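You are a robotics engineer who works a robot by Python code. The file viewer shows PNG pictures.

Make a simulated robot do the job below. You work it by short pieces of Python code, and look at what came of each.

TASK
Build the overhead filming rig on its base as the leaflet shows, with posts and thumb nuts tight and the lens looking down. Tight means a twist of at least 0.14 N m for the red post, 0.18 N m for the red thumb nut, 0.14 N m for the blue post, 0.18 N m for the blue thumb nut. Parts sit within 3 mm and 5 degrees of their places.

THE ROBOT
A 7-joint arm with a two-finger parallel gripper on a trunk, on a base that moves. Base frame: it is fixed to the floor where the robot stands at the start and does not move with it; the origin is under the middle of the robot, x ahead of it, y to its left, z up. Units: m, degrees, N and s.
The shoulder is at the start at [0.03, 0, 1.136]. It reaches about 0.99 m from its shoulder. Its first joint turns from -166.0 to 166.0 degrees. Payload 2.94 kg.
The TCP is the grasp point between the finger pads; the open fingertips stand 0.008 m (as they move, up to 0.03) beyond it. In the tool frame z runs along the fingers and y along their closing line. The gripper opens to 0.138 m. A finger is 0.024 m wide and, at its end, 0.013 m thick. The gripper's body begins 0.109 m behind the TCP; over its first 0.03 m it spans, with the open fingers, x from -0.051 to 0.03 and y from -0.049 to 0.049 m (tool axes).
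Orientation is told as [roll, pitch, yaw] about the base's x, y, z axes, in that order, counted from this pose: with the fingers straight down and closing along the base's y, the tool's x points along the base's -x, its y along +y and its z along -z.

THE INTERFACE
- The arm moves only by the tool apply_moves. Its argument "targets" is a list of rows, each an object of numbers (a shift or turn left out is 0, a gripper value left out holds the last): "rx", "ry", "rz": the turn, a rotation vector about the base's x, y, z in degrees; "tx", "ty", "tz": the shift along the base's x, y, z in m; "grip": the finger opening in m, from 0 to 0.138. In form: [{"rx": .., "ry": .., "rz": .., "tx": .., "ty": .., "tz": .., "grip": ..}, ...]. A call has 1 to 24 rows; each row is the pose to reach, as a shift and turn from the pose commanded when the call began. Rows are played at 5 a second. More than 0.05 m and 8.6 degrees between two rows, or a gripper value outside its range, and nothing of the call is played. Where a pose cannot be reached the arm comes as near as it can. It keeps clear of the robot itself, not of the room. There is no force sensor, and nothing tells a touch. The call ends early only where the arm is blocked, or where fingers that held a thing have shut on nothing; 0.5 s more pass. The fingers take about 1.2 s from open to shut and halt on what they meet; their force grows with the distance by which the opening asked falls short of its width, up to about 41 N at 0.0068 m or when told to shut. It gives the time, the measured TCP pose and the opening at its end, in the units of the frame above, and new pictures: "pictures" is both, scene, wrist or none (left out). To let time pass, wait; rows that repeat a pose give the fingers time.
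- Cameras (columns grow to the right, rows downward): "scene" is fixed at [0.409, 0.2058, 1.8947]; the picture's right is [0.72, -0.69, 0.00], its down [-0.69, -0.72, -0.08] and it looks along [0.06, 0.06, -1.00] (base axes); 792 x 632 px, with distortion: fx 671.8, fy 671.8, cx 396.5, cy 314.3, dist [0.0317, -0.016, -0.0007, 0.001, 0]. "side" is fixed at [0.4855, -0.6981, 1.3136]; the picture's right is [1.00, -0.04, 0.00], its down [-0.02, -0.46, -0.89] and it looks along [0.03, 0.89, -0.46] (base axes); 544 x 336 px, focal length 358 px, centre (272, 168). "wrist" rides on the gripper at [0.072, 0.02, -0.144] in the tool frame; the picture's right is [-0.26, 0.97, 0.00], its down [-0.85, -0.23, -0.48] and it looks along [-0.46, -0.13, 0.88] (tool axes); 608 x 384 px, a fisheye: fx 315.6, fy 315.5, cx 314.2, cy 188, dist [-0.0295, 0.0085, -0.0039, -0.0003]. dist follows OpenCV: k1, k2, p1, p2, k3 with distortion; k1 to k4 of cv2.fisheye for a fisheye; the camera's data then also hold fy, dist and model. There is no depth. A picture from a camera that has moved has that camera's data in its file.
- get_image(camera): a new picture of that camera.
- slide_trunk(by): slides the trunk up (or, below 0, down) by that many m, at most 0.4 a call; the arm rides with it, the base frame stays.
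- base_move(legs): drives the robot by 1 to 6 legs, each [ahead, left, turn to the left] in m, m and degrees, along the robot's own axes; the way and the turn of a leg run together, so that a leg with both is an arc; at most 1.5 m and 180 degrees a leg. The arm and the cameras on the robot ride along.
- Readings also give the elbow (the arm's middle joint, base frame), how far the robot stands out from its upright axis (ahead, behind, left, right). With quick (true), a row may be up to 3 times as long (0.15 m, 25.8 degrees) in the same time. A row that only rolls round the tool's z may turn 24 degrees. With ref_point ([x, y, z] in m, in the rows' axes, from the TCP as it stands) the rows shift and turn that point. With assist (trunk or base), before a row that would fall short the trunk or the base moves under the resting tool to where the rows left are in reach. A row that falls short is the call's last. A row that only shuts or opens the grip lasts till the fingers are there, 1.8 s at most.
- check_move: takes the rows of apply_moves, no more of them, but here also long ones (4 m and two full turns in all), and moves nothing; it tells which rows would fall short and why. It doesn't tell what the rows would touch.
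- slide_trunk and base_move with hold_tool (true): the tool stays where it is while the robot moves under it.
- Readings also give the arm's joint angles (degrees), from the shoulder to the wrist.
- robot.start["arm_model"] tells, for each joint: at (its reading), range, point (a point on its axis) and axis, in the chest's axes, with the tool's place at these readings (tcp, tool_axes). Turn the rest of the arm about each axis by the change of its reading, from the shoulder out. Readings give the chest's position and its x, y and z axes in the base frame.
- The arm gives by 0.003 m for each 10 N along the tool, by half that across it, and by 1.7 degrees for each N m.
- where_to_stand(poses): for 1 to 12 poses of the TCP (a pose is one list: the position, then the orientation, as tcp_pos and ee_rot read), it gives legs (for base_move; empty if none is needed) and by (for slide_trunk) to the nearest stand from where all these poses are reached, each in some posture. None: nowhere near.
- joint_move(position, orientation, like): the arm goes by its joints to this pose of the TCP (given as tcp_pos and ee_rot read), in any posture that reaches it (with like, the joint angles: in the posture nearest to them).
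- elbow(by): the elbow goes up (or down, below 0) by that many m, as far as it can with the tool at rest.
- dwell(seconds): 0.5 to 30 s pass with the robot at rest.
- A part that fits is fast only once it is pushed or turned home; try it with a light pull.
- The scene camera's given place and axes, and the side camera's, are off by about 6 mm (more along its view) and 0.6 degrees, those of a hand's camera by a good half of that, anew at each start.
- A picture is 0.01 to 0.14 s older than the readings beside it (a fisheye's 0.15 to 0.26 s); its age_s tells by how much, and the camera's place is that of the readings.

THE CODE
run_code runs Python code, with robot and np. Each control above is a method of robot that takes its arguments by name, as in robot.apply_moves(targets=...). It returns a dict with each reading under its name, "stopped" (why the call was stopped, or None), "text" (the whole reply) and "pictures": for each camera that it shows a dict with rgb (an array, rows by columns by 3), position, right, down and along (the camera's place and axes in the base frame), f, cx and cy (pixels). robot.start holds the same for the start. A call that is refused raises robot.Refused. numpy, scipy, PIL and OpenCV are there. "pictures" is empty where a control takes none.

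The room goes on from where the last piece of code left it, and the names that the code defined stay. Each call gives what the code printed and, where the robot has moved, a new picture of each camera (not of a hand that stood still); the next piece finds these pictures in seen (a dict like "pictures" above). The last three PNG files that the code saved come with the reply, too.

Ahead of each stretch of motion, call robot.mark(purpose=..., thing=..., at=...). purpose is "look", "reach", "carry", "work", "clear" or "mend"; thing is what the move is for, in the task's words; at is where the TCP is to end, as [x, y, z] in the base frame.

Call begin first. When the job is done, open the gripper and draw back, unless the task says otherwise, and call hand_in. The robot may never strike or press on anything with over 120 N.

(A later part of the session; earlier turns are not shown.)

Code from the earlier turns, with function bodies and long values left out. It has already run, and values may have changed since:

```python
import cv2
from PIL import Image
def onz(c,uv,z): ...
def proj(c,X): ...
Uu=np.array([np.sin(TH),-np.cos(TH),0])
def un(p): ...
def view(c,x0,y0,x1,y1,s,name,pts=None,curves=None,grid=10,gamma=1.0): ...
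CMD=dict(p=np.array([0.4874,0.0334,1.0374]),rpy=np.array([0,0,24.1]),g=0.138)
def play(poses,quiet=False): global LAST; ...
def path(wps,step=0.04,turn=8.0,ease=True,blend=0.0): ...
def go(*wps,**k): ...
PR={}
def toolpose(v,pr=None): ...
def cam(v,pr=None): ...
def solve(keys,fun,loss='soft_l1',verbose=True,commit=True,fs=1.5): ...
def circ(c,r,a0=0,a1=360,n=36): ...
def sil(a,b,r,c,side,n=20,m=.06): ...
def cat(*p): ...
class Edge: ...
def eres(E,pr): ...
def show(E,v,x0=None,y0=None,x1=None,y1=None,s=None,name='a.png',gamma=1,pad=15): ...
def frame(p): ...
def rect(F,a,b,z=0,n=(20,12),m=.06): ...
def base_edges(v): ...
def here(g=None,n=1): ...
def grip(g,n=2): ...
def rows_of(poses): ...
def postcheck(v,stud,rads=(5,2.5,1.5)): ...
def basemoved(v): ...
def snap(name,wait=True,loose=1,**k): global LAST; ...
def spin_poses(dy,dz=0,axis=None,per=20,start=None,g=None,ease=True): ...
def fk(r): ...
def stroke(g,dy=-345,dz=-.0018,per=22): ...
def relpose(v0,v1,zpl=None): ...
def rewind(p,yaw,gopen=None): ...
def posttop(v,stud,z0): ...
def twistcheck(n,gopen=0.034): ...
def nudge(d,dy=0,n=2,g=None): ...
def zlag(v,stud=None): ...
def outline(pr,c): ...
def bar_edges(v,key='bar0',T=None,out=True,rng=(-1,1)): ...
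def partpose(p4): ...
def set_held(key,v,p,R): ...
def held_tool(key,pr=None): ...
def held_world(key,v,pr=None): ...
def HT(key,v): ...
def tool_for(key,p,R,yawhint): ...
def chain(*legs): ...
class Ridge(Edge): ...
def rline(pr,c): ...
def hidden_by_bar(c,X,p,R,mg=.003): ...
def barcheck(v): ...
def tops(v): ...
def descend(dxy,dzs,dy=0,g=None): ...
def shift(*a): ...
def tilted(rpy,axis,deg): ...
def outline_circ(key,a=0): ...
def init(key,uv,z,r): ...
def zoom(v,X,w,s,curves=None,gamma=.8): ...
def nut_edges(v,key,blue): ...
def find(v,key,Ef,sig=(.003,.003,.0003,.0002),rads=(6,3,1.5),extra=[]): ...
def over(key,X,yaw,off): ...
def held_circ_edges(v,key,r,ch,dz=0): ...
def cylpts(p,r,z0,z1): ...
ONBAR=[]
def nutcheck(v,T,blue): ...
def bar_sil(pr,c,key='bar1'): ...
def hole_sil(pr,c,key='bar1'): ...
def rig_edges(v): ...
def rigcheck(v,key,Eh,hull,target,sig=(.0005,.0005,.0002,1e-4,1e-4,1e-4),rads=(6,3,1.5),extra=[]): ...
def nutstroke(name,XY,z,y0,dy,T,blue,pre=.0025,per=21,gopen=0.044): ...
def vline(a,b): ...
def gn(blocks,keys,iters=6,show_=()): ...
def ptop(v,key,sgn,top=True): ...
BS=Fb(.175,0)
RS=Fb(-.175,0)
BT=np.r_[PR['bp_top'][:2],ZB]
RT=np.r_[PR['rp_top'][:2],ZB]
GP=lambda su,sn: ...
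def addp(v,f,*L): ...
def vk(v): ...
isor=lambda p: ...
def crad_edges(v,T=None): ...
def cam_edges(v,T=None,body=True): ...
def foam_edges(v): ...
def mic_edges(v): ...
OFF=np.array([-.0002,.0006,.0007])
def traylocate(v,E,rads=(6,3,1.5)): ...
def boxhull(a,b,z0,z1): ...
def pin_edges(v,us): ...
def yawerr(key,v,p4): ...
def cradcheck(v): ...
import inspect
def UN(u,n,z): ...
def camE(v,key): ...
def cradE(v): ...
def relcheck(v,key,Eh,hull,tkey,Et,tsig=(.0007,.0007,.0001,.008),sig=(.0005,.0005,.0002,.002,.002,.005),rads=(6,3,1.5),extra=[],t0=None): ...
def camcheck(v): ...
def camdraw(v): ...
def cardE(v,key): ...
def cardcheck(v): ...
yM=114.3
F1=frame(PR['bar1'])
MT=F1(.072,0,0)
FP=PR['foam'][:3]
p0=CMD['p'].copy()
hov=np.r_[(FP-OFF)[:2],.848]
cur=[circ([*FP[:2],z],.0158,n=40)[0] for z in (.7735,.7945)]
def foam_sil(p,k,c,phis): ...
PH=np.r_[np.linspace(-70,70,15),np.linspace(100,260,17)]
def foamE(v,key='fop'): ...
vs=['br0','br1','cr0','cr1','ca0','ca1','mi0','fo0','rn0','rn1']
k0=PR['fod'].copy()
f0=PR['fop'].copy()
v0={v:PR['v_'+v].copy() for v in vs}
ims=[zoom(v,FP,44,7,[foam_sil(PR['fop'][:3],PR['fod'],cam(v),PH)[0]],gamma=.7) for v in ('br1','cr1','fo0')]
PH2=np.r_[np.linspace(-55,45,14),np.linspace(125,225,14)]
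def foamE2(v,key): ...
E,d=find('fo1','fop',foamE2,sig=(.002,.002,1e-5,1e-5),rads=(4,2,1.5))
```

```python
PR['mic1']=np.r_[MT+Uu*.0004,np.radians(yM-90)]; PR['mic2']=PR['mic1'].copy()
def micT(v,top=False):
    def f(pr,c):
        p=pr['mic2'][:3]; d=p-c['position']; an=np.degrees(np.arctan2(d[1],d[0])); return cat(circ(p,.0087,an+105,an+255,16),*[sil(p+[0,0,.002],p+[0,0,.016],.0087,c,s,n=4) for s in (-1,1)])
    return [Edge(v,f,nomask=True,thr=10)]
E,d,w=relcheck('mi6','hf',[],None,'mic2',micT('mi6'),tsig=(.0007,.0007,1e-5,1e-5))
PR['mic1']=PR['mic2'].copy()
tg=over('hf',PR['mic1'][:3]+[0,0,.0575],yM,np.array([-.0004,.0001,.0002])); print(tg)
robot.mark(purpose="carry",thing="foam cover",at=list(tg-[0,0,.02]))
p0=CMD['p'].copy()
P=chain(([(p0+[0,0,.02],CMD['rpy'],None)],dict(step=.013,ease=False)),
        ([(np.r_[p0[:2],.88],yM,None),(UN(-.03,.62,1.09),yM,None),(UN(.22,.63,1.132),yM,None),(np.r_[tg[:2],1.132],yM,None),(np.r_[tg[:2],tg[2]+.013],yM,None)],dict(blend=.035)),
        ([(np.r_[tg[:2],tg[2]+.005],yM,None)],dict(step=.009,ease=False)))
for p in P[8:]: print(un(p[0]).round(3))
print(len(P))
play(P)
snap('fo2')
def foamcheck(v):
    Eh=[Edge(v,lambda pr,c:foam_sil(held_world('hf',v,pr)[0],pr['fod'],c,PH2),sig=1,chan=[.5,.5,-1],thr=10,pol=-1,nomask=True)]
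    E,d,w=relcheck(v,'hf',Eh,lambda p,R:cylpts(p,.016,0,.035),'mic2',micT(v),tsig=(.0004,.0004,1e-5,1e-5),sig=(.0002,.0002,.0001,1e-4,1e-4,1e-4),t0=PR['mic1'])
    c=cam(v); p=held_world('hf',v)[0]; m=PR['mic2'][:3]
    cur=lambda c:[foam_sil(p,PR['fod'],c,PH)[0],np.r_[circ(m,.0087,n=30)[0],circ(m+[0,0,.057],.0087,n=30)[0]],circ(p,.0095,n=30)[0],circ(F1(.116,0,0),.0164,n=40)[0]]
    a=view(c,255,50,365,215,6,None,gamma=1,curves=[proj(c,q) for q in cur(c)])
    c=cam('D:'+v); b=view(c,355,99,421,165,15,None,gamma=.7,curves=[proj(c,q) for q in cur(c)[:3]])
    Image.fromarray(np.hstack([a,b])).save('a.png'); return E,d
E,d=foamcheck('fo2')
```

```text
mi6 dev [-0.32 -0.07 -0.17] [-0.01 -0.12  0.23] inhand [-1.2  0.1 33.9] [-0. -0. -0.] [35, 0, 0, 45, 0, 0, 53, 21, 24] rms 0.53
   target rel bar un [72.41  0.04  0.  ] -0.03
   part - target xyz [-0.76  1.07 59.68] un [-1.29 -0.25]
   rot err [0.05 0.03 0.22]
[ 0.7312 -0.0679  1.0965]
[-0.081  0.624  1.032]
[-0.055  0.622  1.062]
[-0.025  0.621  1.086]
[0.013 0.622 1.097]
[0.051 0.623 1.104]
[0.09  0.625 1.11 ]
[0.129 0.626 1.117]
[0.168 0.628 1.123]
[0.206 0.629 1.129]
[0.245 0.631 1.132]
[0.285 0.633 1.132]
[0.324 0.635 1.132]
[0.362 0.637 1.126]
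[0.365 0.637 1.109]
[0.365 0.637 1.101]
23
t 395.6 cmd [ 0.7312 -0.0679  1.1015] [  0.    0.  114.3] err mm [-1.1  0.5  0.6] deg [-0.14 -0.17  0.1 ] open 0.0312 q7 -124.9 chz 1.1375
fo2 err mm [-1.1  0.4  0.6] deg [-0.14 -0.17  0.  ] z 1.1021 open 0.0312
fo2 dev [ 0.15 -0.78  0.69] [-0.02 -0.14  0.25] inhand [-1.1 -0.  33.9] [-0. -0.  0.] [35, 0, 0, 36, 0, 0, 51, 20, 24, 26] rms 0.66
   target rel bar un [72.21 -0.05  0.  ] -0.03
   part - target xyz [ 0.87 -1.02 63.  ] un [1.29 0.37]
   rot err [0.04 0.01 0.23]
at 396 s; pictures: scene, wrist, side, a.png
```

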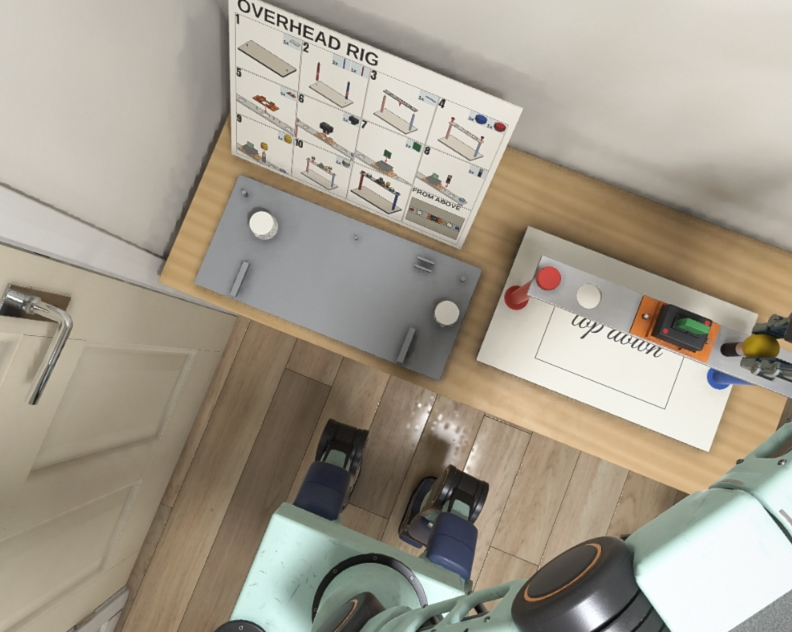

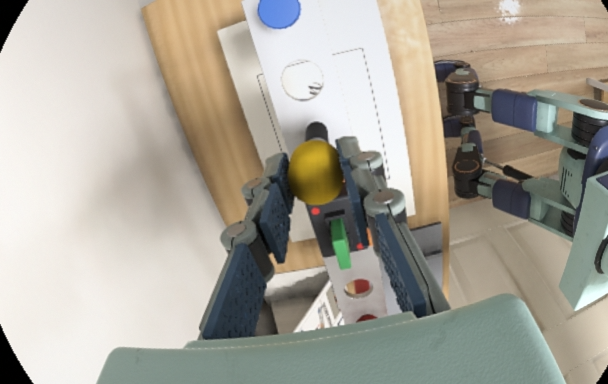

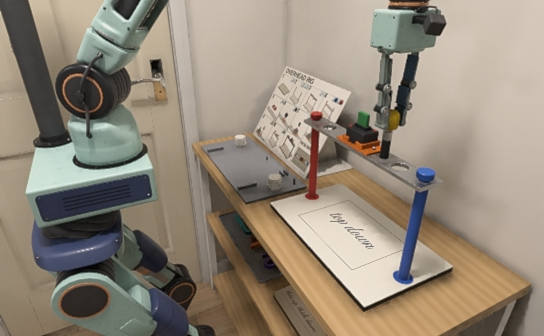

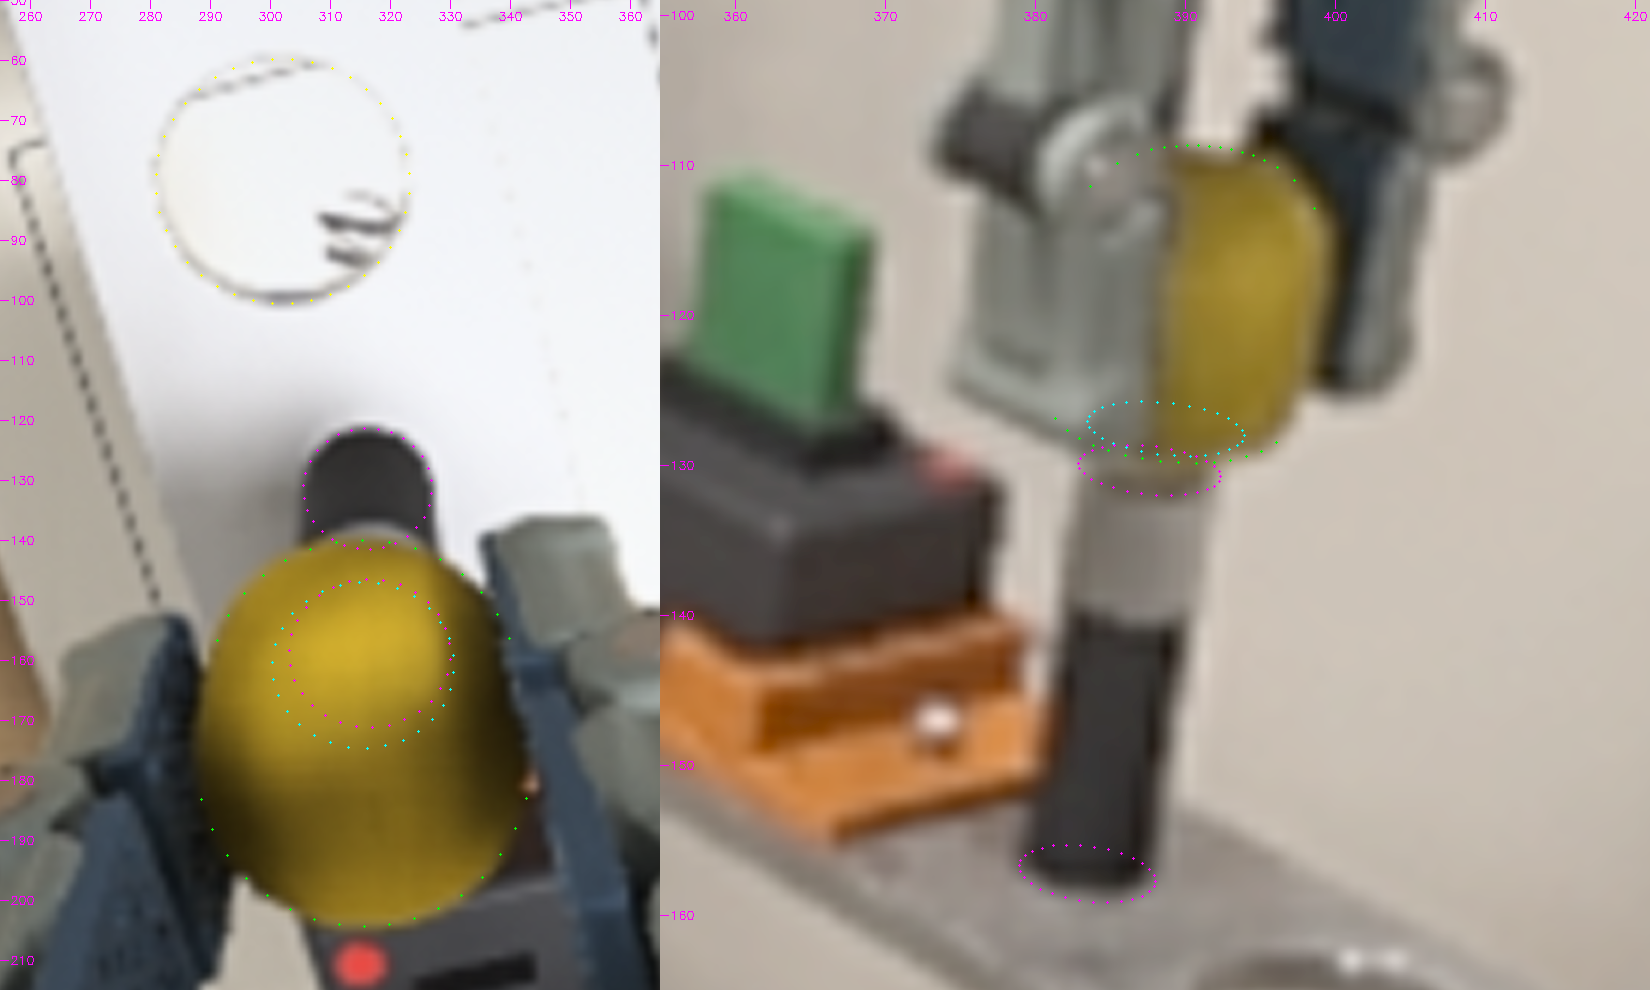

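```python
descend(-d*.8,(-.002,-.006,-.010))
snap('fo3',loose=2)
E,d=foamcheck('fo3')
# leaflet picture of the finished rig, for the foam's depth
Image.fromarray(np.rot90(view(cam('fo1'),70,45,160,225,7,None,grid=0),-1)).save('b.png')
```

```text
t 397.1 cmd [ 0.7305 -0.0671  1.0915] [  0.    0.  114.3] err mm [-0.3  0.5  0.6] deg [-0.18 -0.08  0.  ] open 0.0312 q7 -124.7 chz 1.1375
fo3 err mm [-0.4  0.5  0.6] deg [-0.14 -0.17  0.  ] z 1.0921 open 0.0312
fo3 dev [ 0.49 -0.74  0.97] [ 0.01 -0.12  0.24] inhand [-1.2 -0.1 33.9] [-0. -0.  0.] [36, 0, 0, 34, 0, 0, 44, 17, 24, 26] rms 0.61
   target rel bar un [72.69  0.02 -0.  ] -0.03
   part - target xyz [ 0.29  0.28 53.29] un [-0.14  0.38]
   rot err [0.06 0.03 0.22]
at 398 s; pictures: scene, wrist, side, a.png, b.png
```

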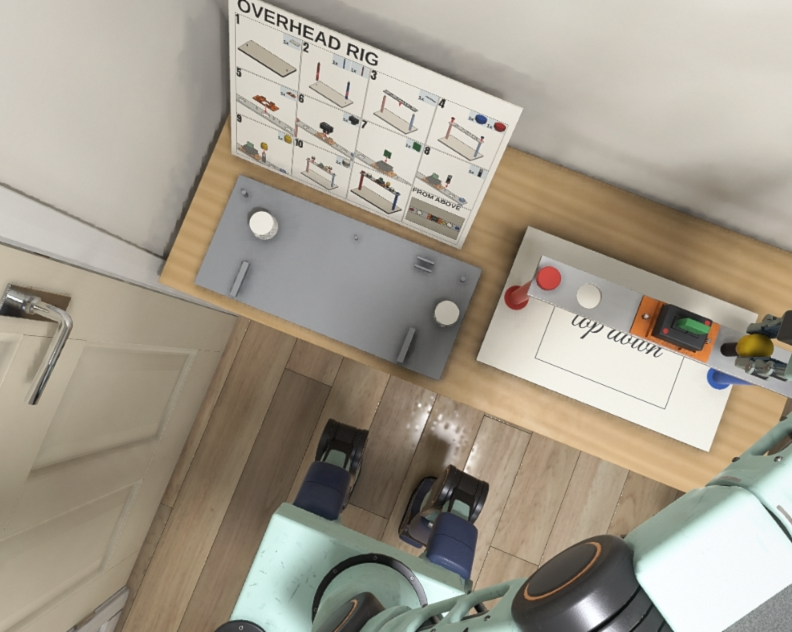

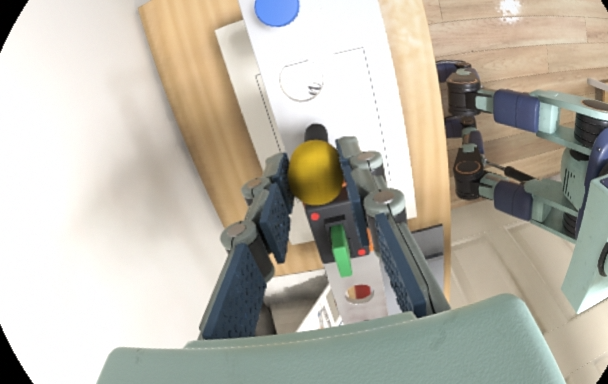

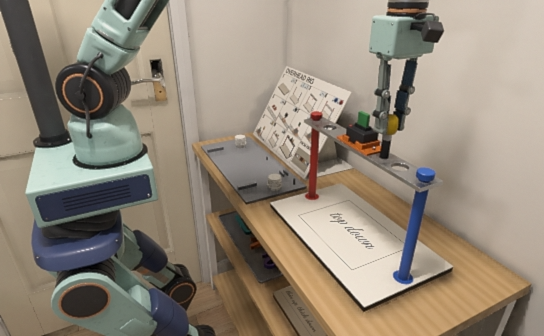

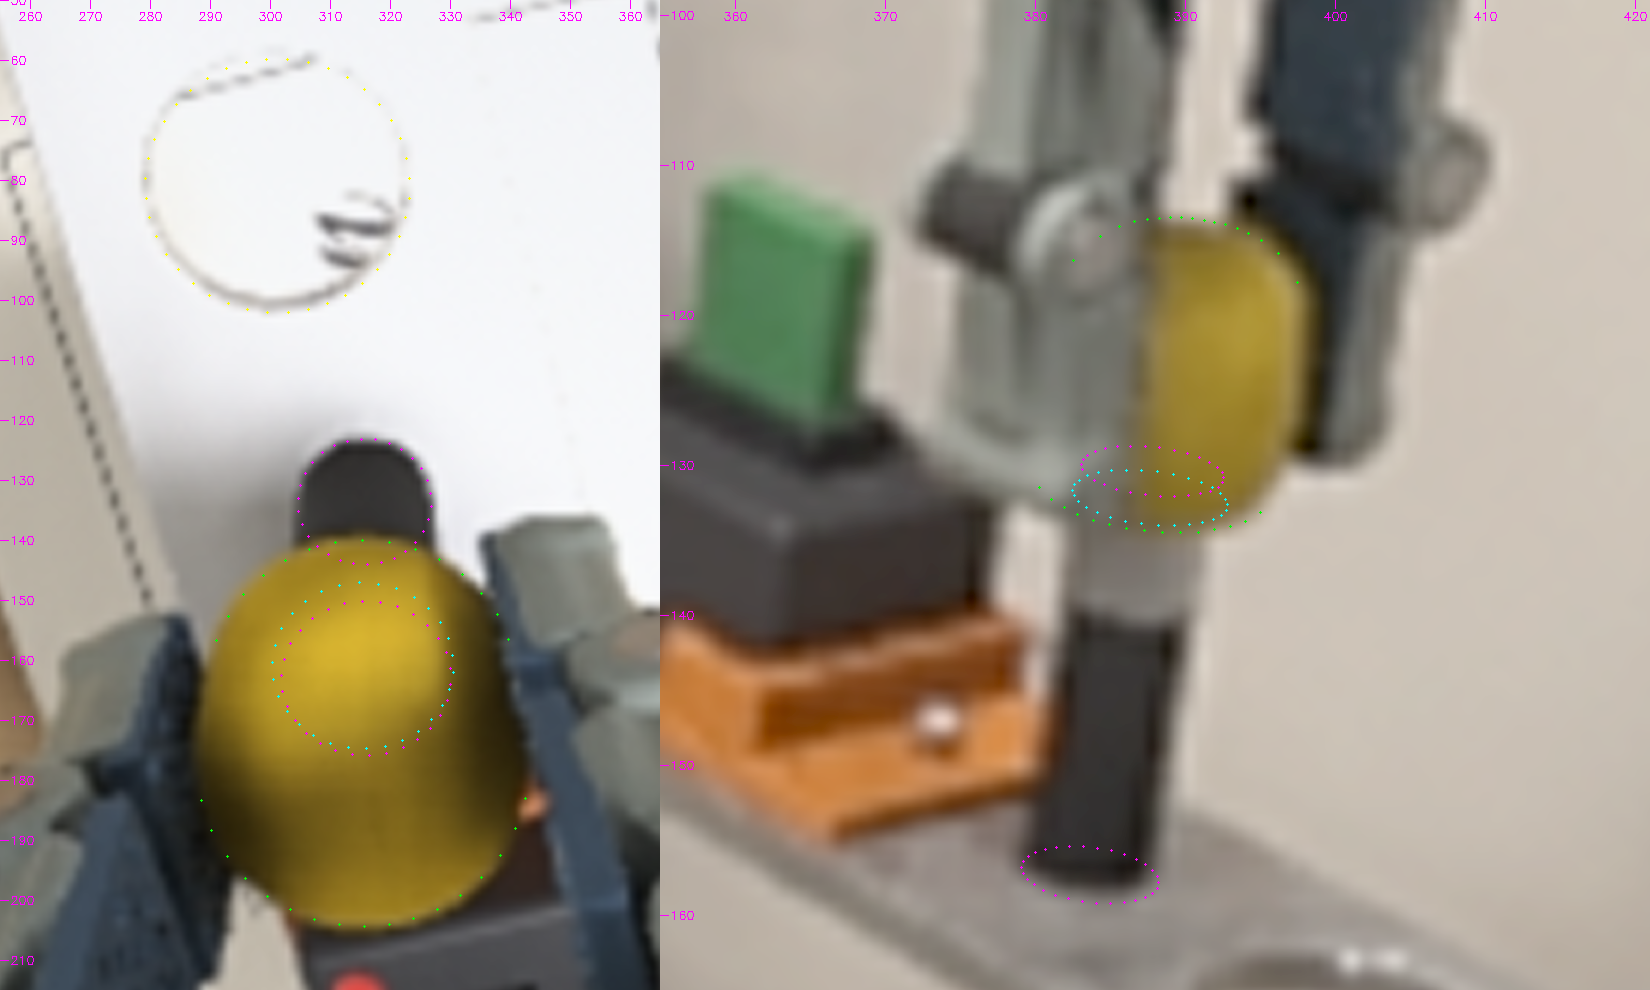

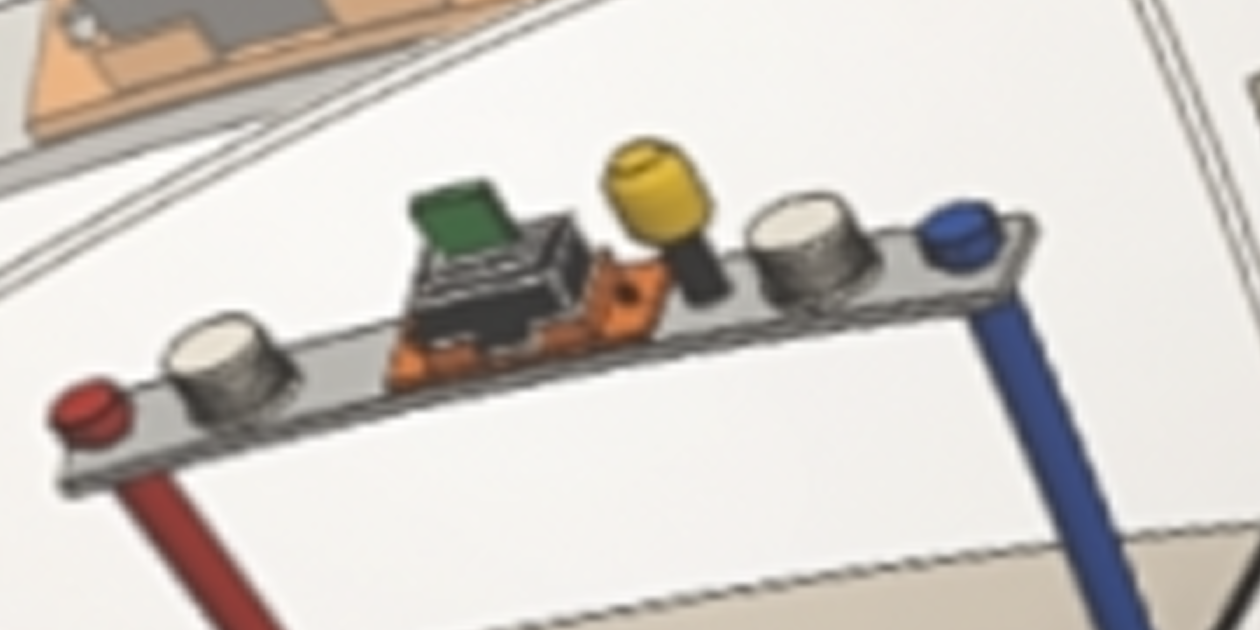

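```python
r=descend(-d*.7,(-.004,-.009,-.013,-.016))
robot.mark(purpose="work",thing="foam cover",at=list(tg-[0,0,.022]))
for i in range(4):
    lag=r['tcp_pos'][2]-CMD['p'][2]
    if lag>.0035: break
    r=descend([0,0],(-.003,-.0055))
lag=r['tcp_pos'][2]-CMD['p'][2]
if lag<.007: descend([0,0],(lag-.008,))
snap('fo4',loose=8)
E,d=foamcheck('fo4')
```

```text
t 398.6 cmd [ 0.7303 -0.0673  1.0755] [  0.    0.  114.3] err mm [-0.9  0.   1. ] deg [-0.14 -0.17  0.  ] open 0.0312 q7 -124.8 chz 1.1375
t 399.2 cmd [ 0.7303 -0.0673  1.07  ] [  0.    0.  114.3] err mm [-1.   0.   6.5] deg [-0.1  -0.26  0.  ] open 0.0312 q7 -124.8 chz 1.1368
t 399.6 cmd [ 0.7303 -0.0673  1.0685] [  0.    0.  114.3] err mm [-1.   0.   7.9] deg [-0.06 -0.36  0.1 ] open 0.0312 q7 -124.9 chz 1.1367
fo4 err mm [-1.1  0.   7.9] deg [-0.02 -0.45  0.2 ] z 1.0764 open 0.0312
fo4 dev [-0.39 -0.93  8.09] [ 0.16 -0.44  0.35] inhand [-1.2 -0.1 33.9] [-0. -0.  0.] [36, 0, 0, 22, 0, 0, 40, 16, 20, 23] rms 0.71
   target rel bar un [72.5  -0.36 -0.  ] -0.03
   part - target xyz [-0.18 -0.02 37.46] un [-0.06 -0.17]
   rot err [ 0.22 -0.3   0.33]
at 400 s; pictures: scene, wrist, side, a.png
```

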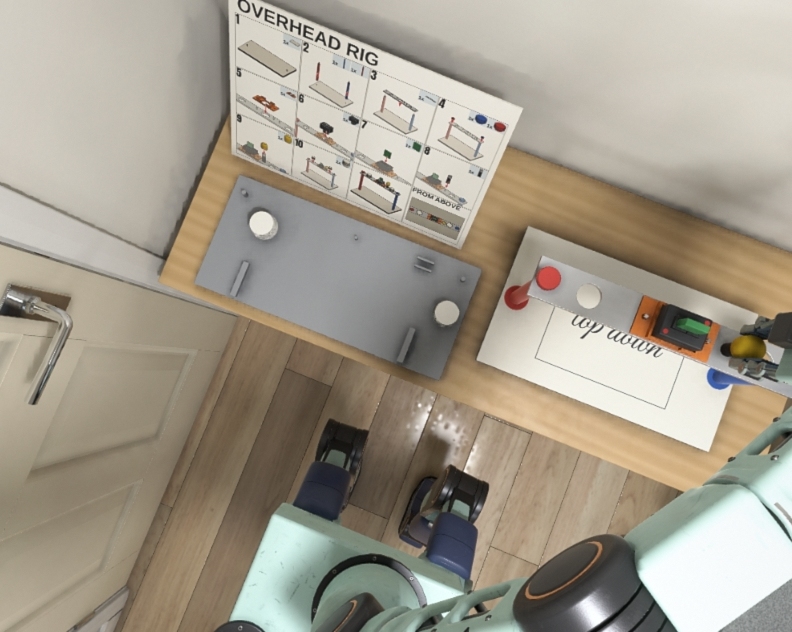

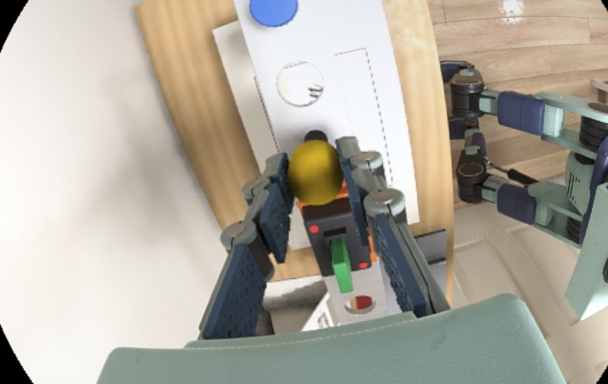

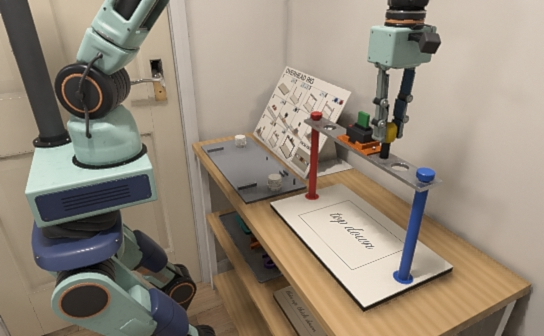

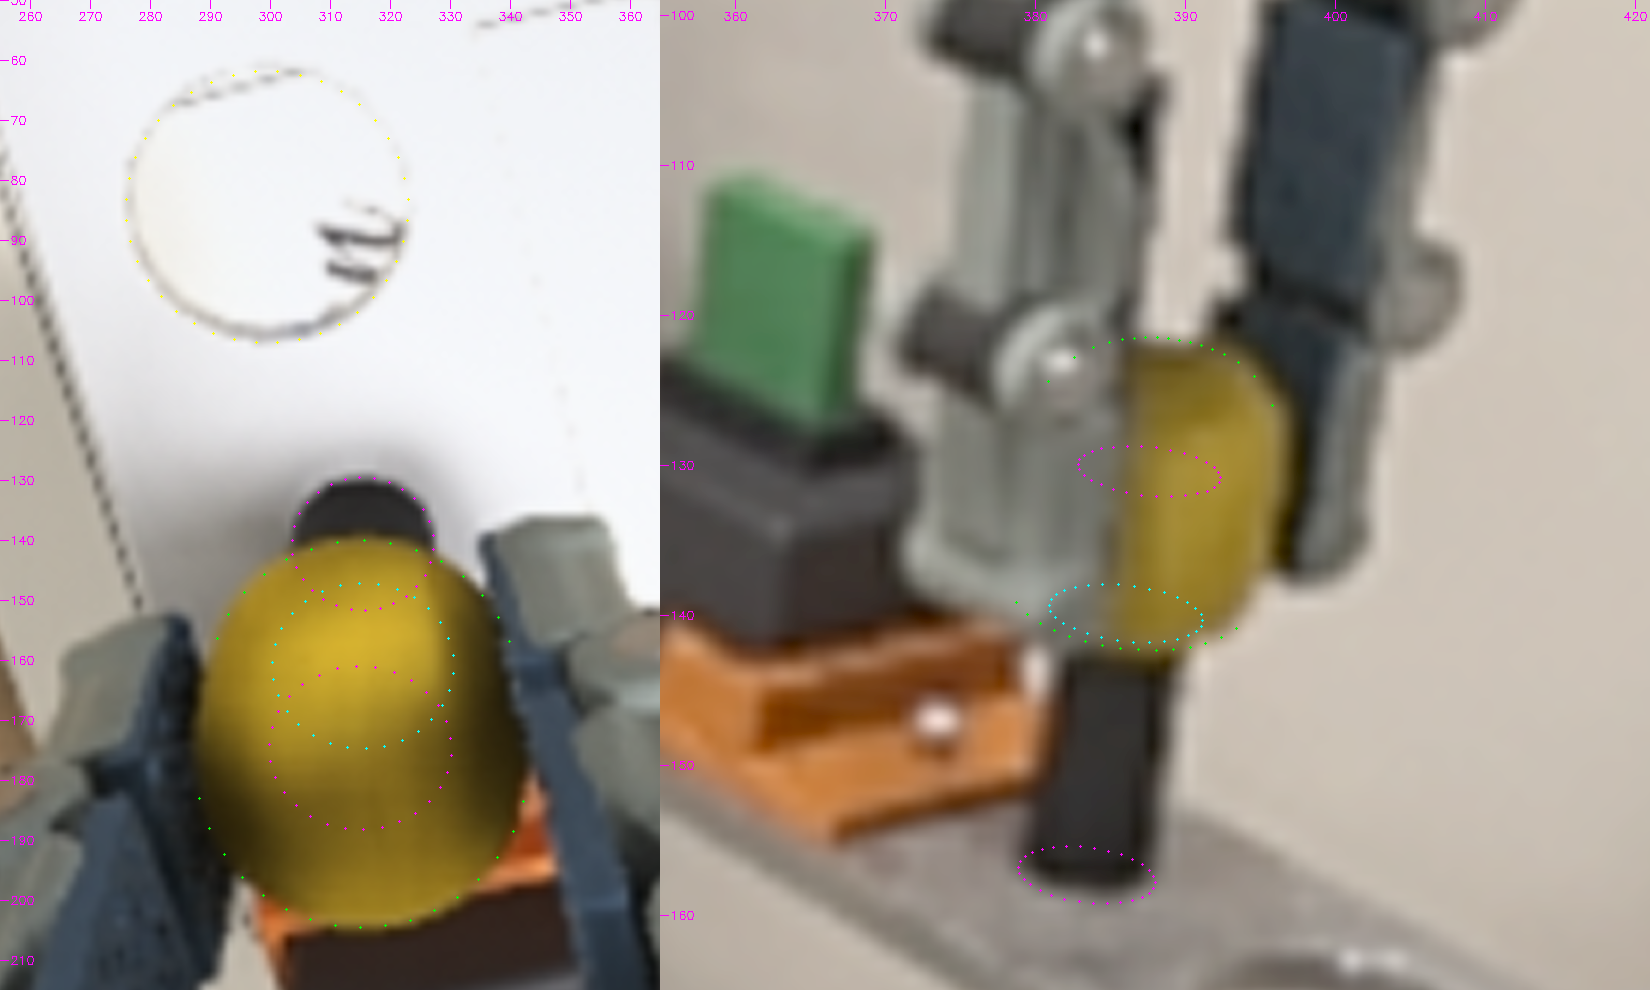

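```python
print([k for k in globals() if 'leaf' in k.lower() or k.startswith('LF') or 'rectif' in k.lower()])
def pinview(v,px,py,f,W,Hh,up):
    c=cam(v); o=c['position']; a=onz(c,np.array([[px,py]]),0.8); a=np.array(a).reshape(3)-o; a/=np.linalg.norm(a)
    r=up-a*(up@a); r/=np.linalg.norm(r); dn=np.cross(a,r)
    xx,yy=np.meshgrid(np.arange(W)-W/2,np.arange(Hh)-Hh/2)
    X=o+.2*(a+xx.reshape(-1,1)/f*r+yy.reshape(-1,1)/f*dn)
    q=proj(c,X).reshape(Hh,W,2).astype(np.float32)
    return cv2.remap(c['rgb'],q[...,0],q[...,1],cv2.INTER_CUBIC)
LI=pinview('fo1',145,130,2200,1500,1100,Uu)
view(LI,0,0,1500,1100,1,'a.png',grid=100);
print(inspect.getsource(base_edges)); print({k:PR[k] for k in PR if not k.startswith('v_')}); print(BT,RT,BS,RS)
```

```text
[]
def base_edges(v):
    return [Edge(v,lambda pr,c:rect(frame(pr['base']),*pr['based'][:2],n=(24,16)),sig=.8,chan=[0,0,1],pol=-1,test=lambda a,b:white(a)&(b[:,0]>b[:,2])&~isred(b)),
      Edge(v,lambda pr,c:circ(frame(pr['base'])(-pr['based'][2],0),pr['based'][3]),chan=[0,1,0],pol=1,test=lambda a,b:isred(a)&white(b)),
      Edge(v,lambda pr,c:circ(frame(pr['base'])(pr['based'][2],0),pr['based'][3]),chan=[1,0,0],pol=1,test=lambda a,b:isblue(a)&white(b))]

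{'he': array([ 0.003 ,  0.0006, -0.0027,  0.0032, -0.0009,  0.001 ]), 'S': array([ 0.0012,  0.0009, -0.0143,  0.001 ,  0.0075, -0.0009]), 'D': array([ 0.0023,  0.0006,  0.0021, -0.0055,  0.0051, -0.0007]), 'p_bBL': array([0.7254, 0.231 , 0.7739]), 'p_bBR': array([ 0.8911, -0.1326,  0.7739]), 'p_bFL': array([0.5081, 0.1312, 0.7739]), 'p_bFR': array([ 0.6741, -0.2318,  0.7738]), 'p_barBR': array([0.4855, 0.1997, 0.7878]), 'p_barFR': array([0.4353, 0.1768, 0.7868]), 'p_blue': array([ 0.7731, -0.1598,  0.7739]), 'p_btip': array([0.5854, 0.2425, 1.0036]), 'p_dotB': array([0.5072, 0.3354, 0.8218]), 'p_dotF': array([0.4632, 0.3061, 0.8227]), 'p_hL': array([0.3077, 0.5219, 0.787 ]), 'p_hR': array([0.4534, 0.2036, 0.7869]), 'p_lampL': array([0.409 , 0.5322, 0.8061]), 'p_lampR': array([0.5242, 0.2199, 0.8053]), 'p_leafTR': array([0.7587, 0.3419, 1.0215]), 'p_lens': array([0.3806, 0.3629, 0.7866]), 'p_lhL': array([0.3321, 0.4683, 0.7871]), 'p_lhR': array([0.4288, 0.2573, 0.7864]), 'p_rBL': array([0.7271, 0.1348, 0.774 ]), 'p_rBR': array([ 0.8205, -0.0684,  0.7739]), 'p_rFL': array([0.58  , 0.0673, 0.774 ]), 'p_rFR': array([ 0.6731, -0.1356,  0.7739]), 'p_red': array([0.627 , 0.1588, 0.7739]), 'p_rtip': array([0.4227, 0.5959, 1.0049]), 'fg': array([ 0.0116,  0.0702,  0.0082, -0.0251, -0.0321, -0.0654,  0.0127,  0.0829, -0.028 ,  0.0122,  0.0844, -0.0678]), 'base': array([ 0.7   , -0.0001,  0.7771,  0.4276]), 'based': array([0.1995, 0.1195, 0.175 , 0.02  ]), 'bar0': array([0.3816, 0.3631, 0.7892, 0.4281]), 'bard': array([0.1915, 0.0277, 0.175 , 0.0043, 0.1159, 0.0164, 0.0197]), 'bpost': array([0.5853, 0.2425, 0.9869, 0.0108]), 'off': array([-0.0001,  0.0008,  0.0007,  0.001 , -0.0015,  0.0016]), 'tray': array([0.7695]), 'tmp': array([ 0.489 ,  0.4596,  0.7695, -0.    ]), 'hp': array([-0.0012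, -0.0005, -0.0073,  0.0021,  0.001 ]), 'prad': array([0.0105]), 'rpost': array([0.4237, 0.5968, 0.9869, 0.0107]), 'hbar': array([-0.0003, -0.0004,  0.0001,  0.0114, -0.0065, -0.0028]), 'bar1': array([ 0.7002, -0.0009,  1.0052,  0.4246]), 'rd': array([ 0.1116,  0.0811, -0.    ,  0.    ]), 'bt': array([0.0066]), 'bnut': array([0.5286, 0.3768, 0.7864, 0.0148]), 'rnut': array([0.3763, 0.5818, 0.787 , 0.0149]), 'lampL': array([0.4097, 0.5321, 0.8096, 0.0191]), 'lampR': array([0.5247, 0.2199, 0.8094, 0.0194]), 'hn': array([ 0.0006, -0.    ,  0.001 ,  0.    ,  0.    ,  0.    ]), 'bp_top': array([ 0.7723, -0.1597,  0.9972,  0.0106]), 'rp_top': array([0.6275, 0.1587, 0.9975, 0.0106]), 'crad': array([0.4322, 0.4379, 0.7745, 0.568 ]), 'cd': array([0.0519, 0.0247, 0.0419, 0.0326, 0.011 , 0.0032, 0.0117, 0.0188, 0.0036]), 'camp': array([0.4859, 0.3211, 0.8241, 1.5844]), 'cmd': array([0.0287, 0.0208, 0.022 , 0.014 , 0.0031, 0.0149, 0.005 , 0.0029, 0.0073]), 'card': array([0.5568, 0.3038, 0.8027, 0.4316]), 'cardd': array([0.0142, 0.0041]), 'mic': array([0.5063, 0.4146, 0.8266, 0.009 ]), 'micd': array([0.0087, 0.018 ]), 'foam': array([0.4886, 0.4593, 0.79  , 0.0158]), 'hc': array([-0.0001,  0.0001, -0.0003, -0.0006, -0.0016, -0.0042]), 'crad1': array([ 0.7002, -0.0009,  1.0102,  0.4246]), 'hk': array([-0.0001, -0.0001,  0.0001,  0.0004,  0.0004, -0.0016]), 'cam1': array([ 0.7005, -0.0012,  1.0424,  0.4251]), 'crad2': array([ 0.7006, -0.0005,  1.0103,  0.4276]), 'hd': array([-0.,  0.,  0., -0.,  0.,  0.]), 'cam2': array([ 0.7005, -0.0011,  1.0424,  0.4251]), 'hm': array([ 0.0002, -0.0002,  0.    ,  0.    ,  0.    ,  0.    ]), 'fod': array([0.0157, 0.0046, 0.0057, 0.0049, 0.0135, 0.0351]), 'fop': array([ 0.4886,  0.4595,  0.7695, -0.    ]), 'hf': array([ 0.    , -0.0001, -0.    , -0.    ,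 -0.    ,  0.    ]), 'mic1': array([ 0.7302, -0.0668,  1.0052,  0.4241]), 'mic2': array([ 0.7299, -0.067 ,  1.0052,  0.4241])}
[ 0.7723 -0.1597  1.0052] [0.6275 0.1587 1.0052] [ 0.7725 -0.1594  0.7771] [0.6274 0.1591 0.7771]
at 400 s; pictures: a.png
```

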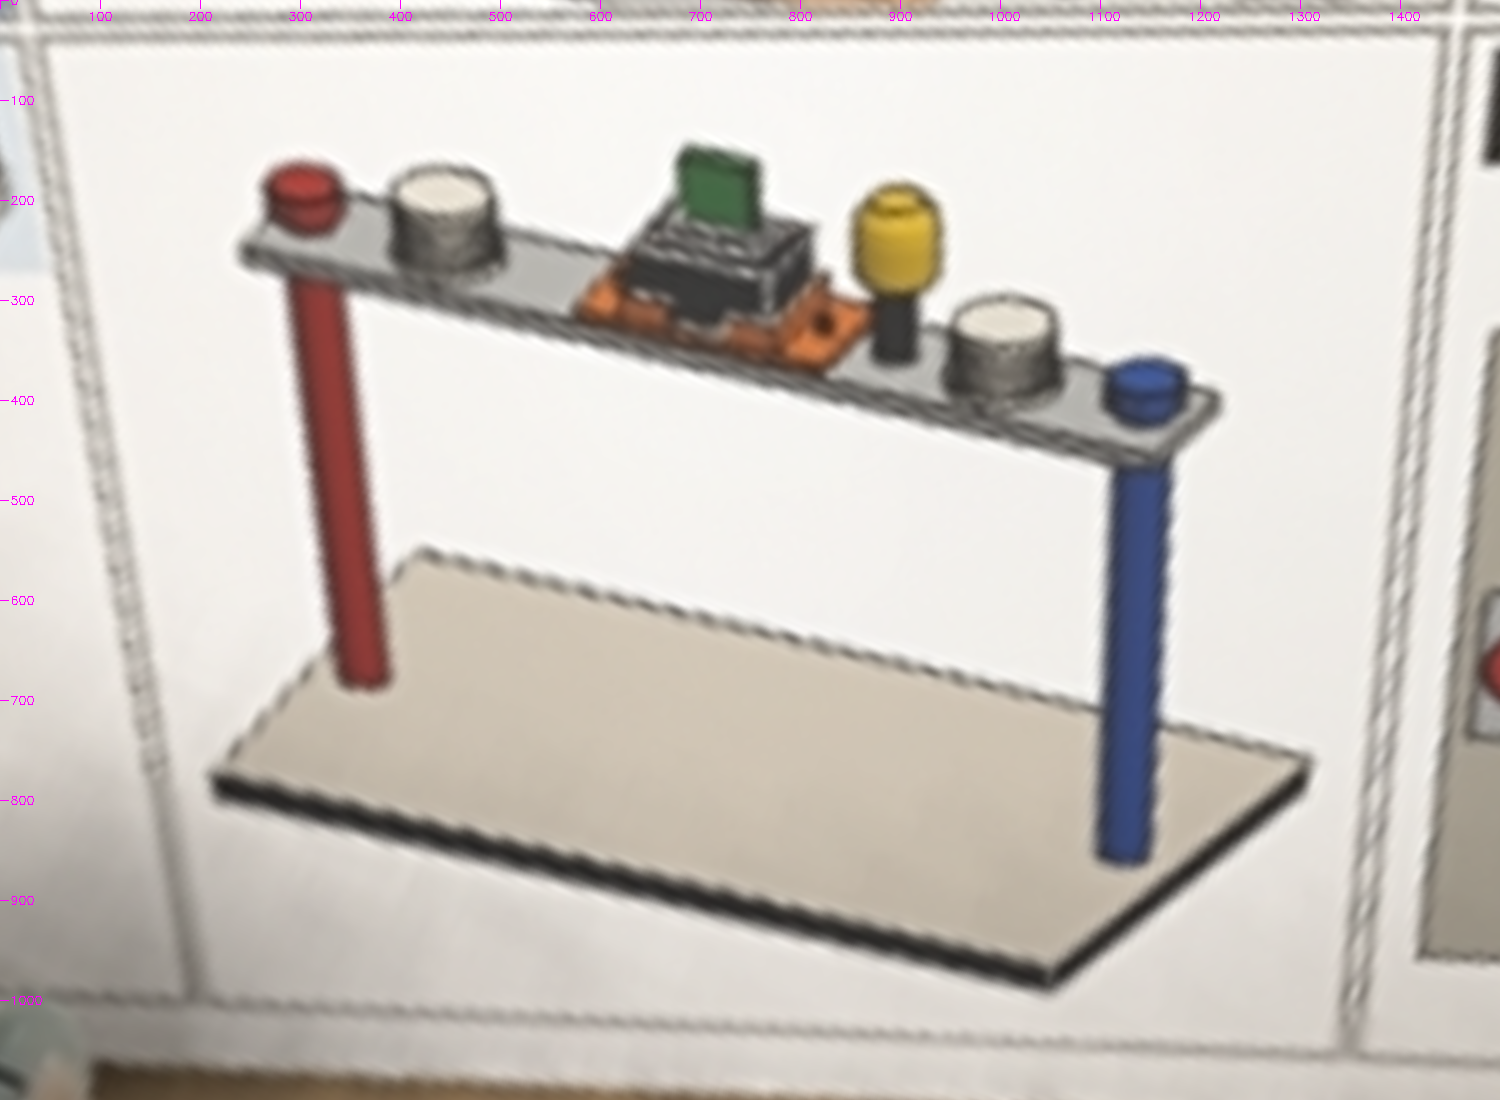

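```python
hb=0.7771-1.00525
X3=np.array([[-.1995,-.1195,hb],[.1995,-.1195,hb],[.1995,.1195,hb],[-.1995,.1195,hb],[-.1915,-.028,0],[.1915,-.028,0],[.1915,.028,0],[-.175,0,.0173],[.175,0,.0173],[-.175,0,hb],[.175,0,hb]])
x2=np.array([[212,772],[1049,965],[1310,760],[422,550],[242,247],[1152,455],[1220,398],[304,181],[1147,376],[365,679],[1124,854]],float)
A=[]
for X,x in zip(X3*5,(x2-[750,550])/500):
    Xh=np.r_[X,1]; A+=[np.r_[Xh,0*Xh,-x[0]*Xh],np.r_[0*Xh,Xh,-x[1]*Xh]]
Pm=np.linalg.svd(np.array(A))[2][-1].reshape(3,4)
def lp(X):
    h=np.c_[np.array(X).reshape(-1,3)*5,np.ones(len(np.array(X).reshape(-1,3)))]@Pm.T; return h[:,:2]/h[:,2:]*500+[750,550]
print((lp(X3)-x2).round(0).T)
C=np.linalg.svd(Pm)[2][-1]; C=C[:3]/C[3]/5; print(C)
if C[2]<0: C=-C
F0=frame(np.array([0,0,0,np.pi/2]))
cur=[foam_sil(np.array([.072,0,.0372]),PR['fod'],dict(position=C),PH)[0],np.r_[circ([.072,0,0],.0087)[0],rect(F0,.0142,.0041,z=.0704,m=0)[0]],np.r_[rect(F0,.0287,.0208,z=.037,m=0)[0],rect(F0,.052,.0247,z=.005,m=0)[0]],
     np.concatenate([circ([s*.116,0,z],r)[0] for s in (-1,1) for z,r in ((0,.021),(.028,.0193))])]
view(LI,540,110,1100,440,3,'a.png',grid=100,curves=[lp(k) for k in cur]);
ims=[]
for v,k in (('ca1','lampL'),('ca1','lampR'),('cd1','lampR')):
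    L=PR[k][:3]; ims.append(zoom(v,L-[0,0,.015],52,6,[circ([*L[:2],z],r)[0] for z,r in ((L[2],.0193),(L[2]-.028,.021),(.7695,.0157))],gamma=.9))
Image.fromarray(np.hstack(ims)).save('b.png')
L=PR['lampR'][:3]
Image.fromarray(np.hstack([zoom('D:mi0',L-[0,0,.02],16,22,[circ([*L[:2],z],r)[0] for z,r in ((L[2],.0193),(L[2]-.028,.021),(.7695,.0157))],gamma=1.2),zoom('D:mi0',L-[0,0,.02],16,22,gamma=1.2)])).save('c.png')
```

```text
[[-0.  0.  1. -1.  0. -0. -0. -0.  1.  1. -1.]
 [-0.  1. -1.  2. -3.  1. -3.  2.  3. -1. -1.]]
[ 42.8823 -90.122   57.3609]
at 400 s; pictures: a.png, b.png, c.png
```

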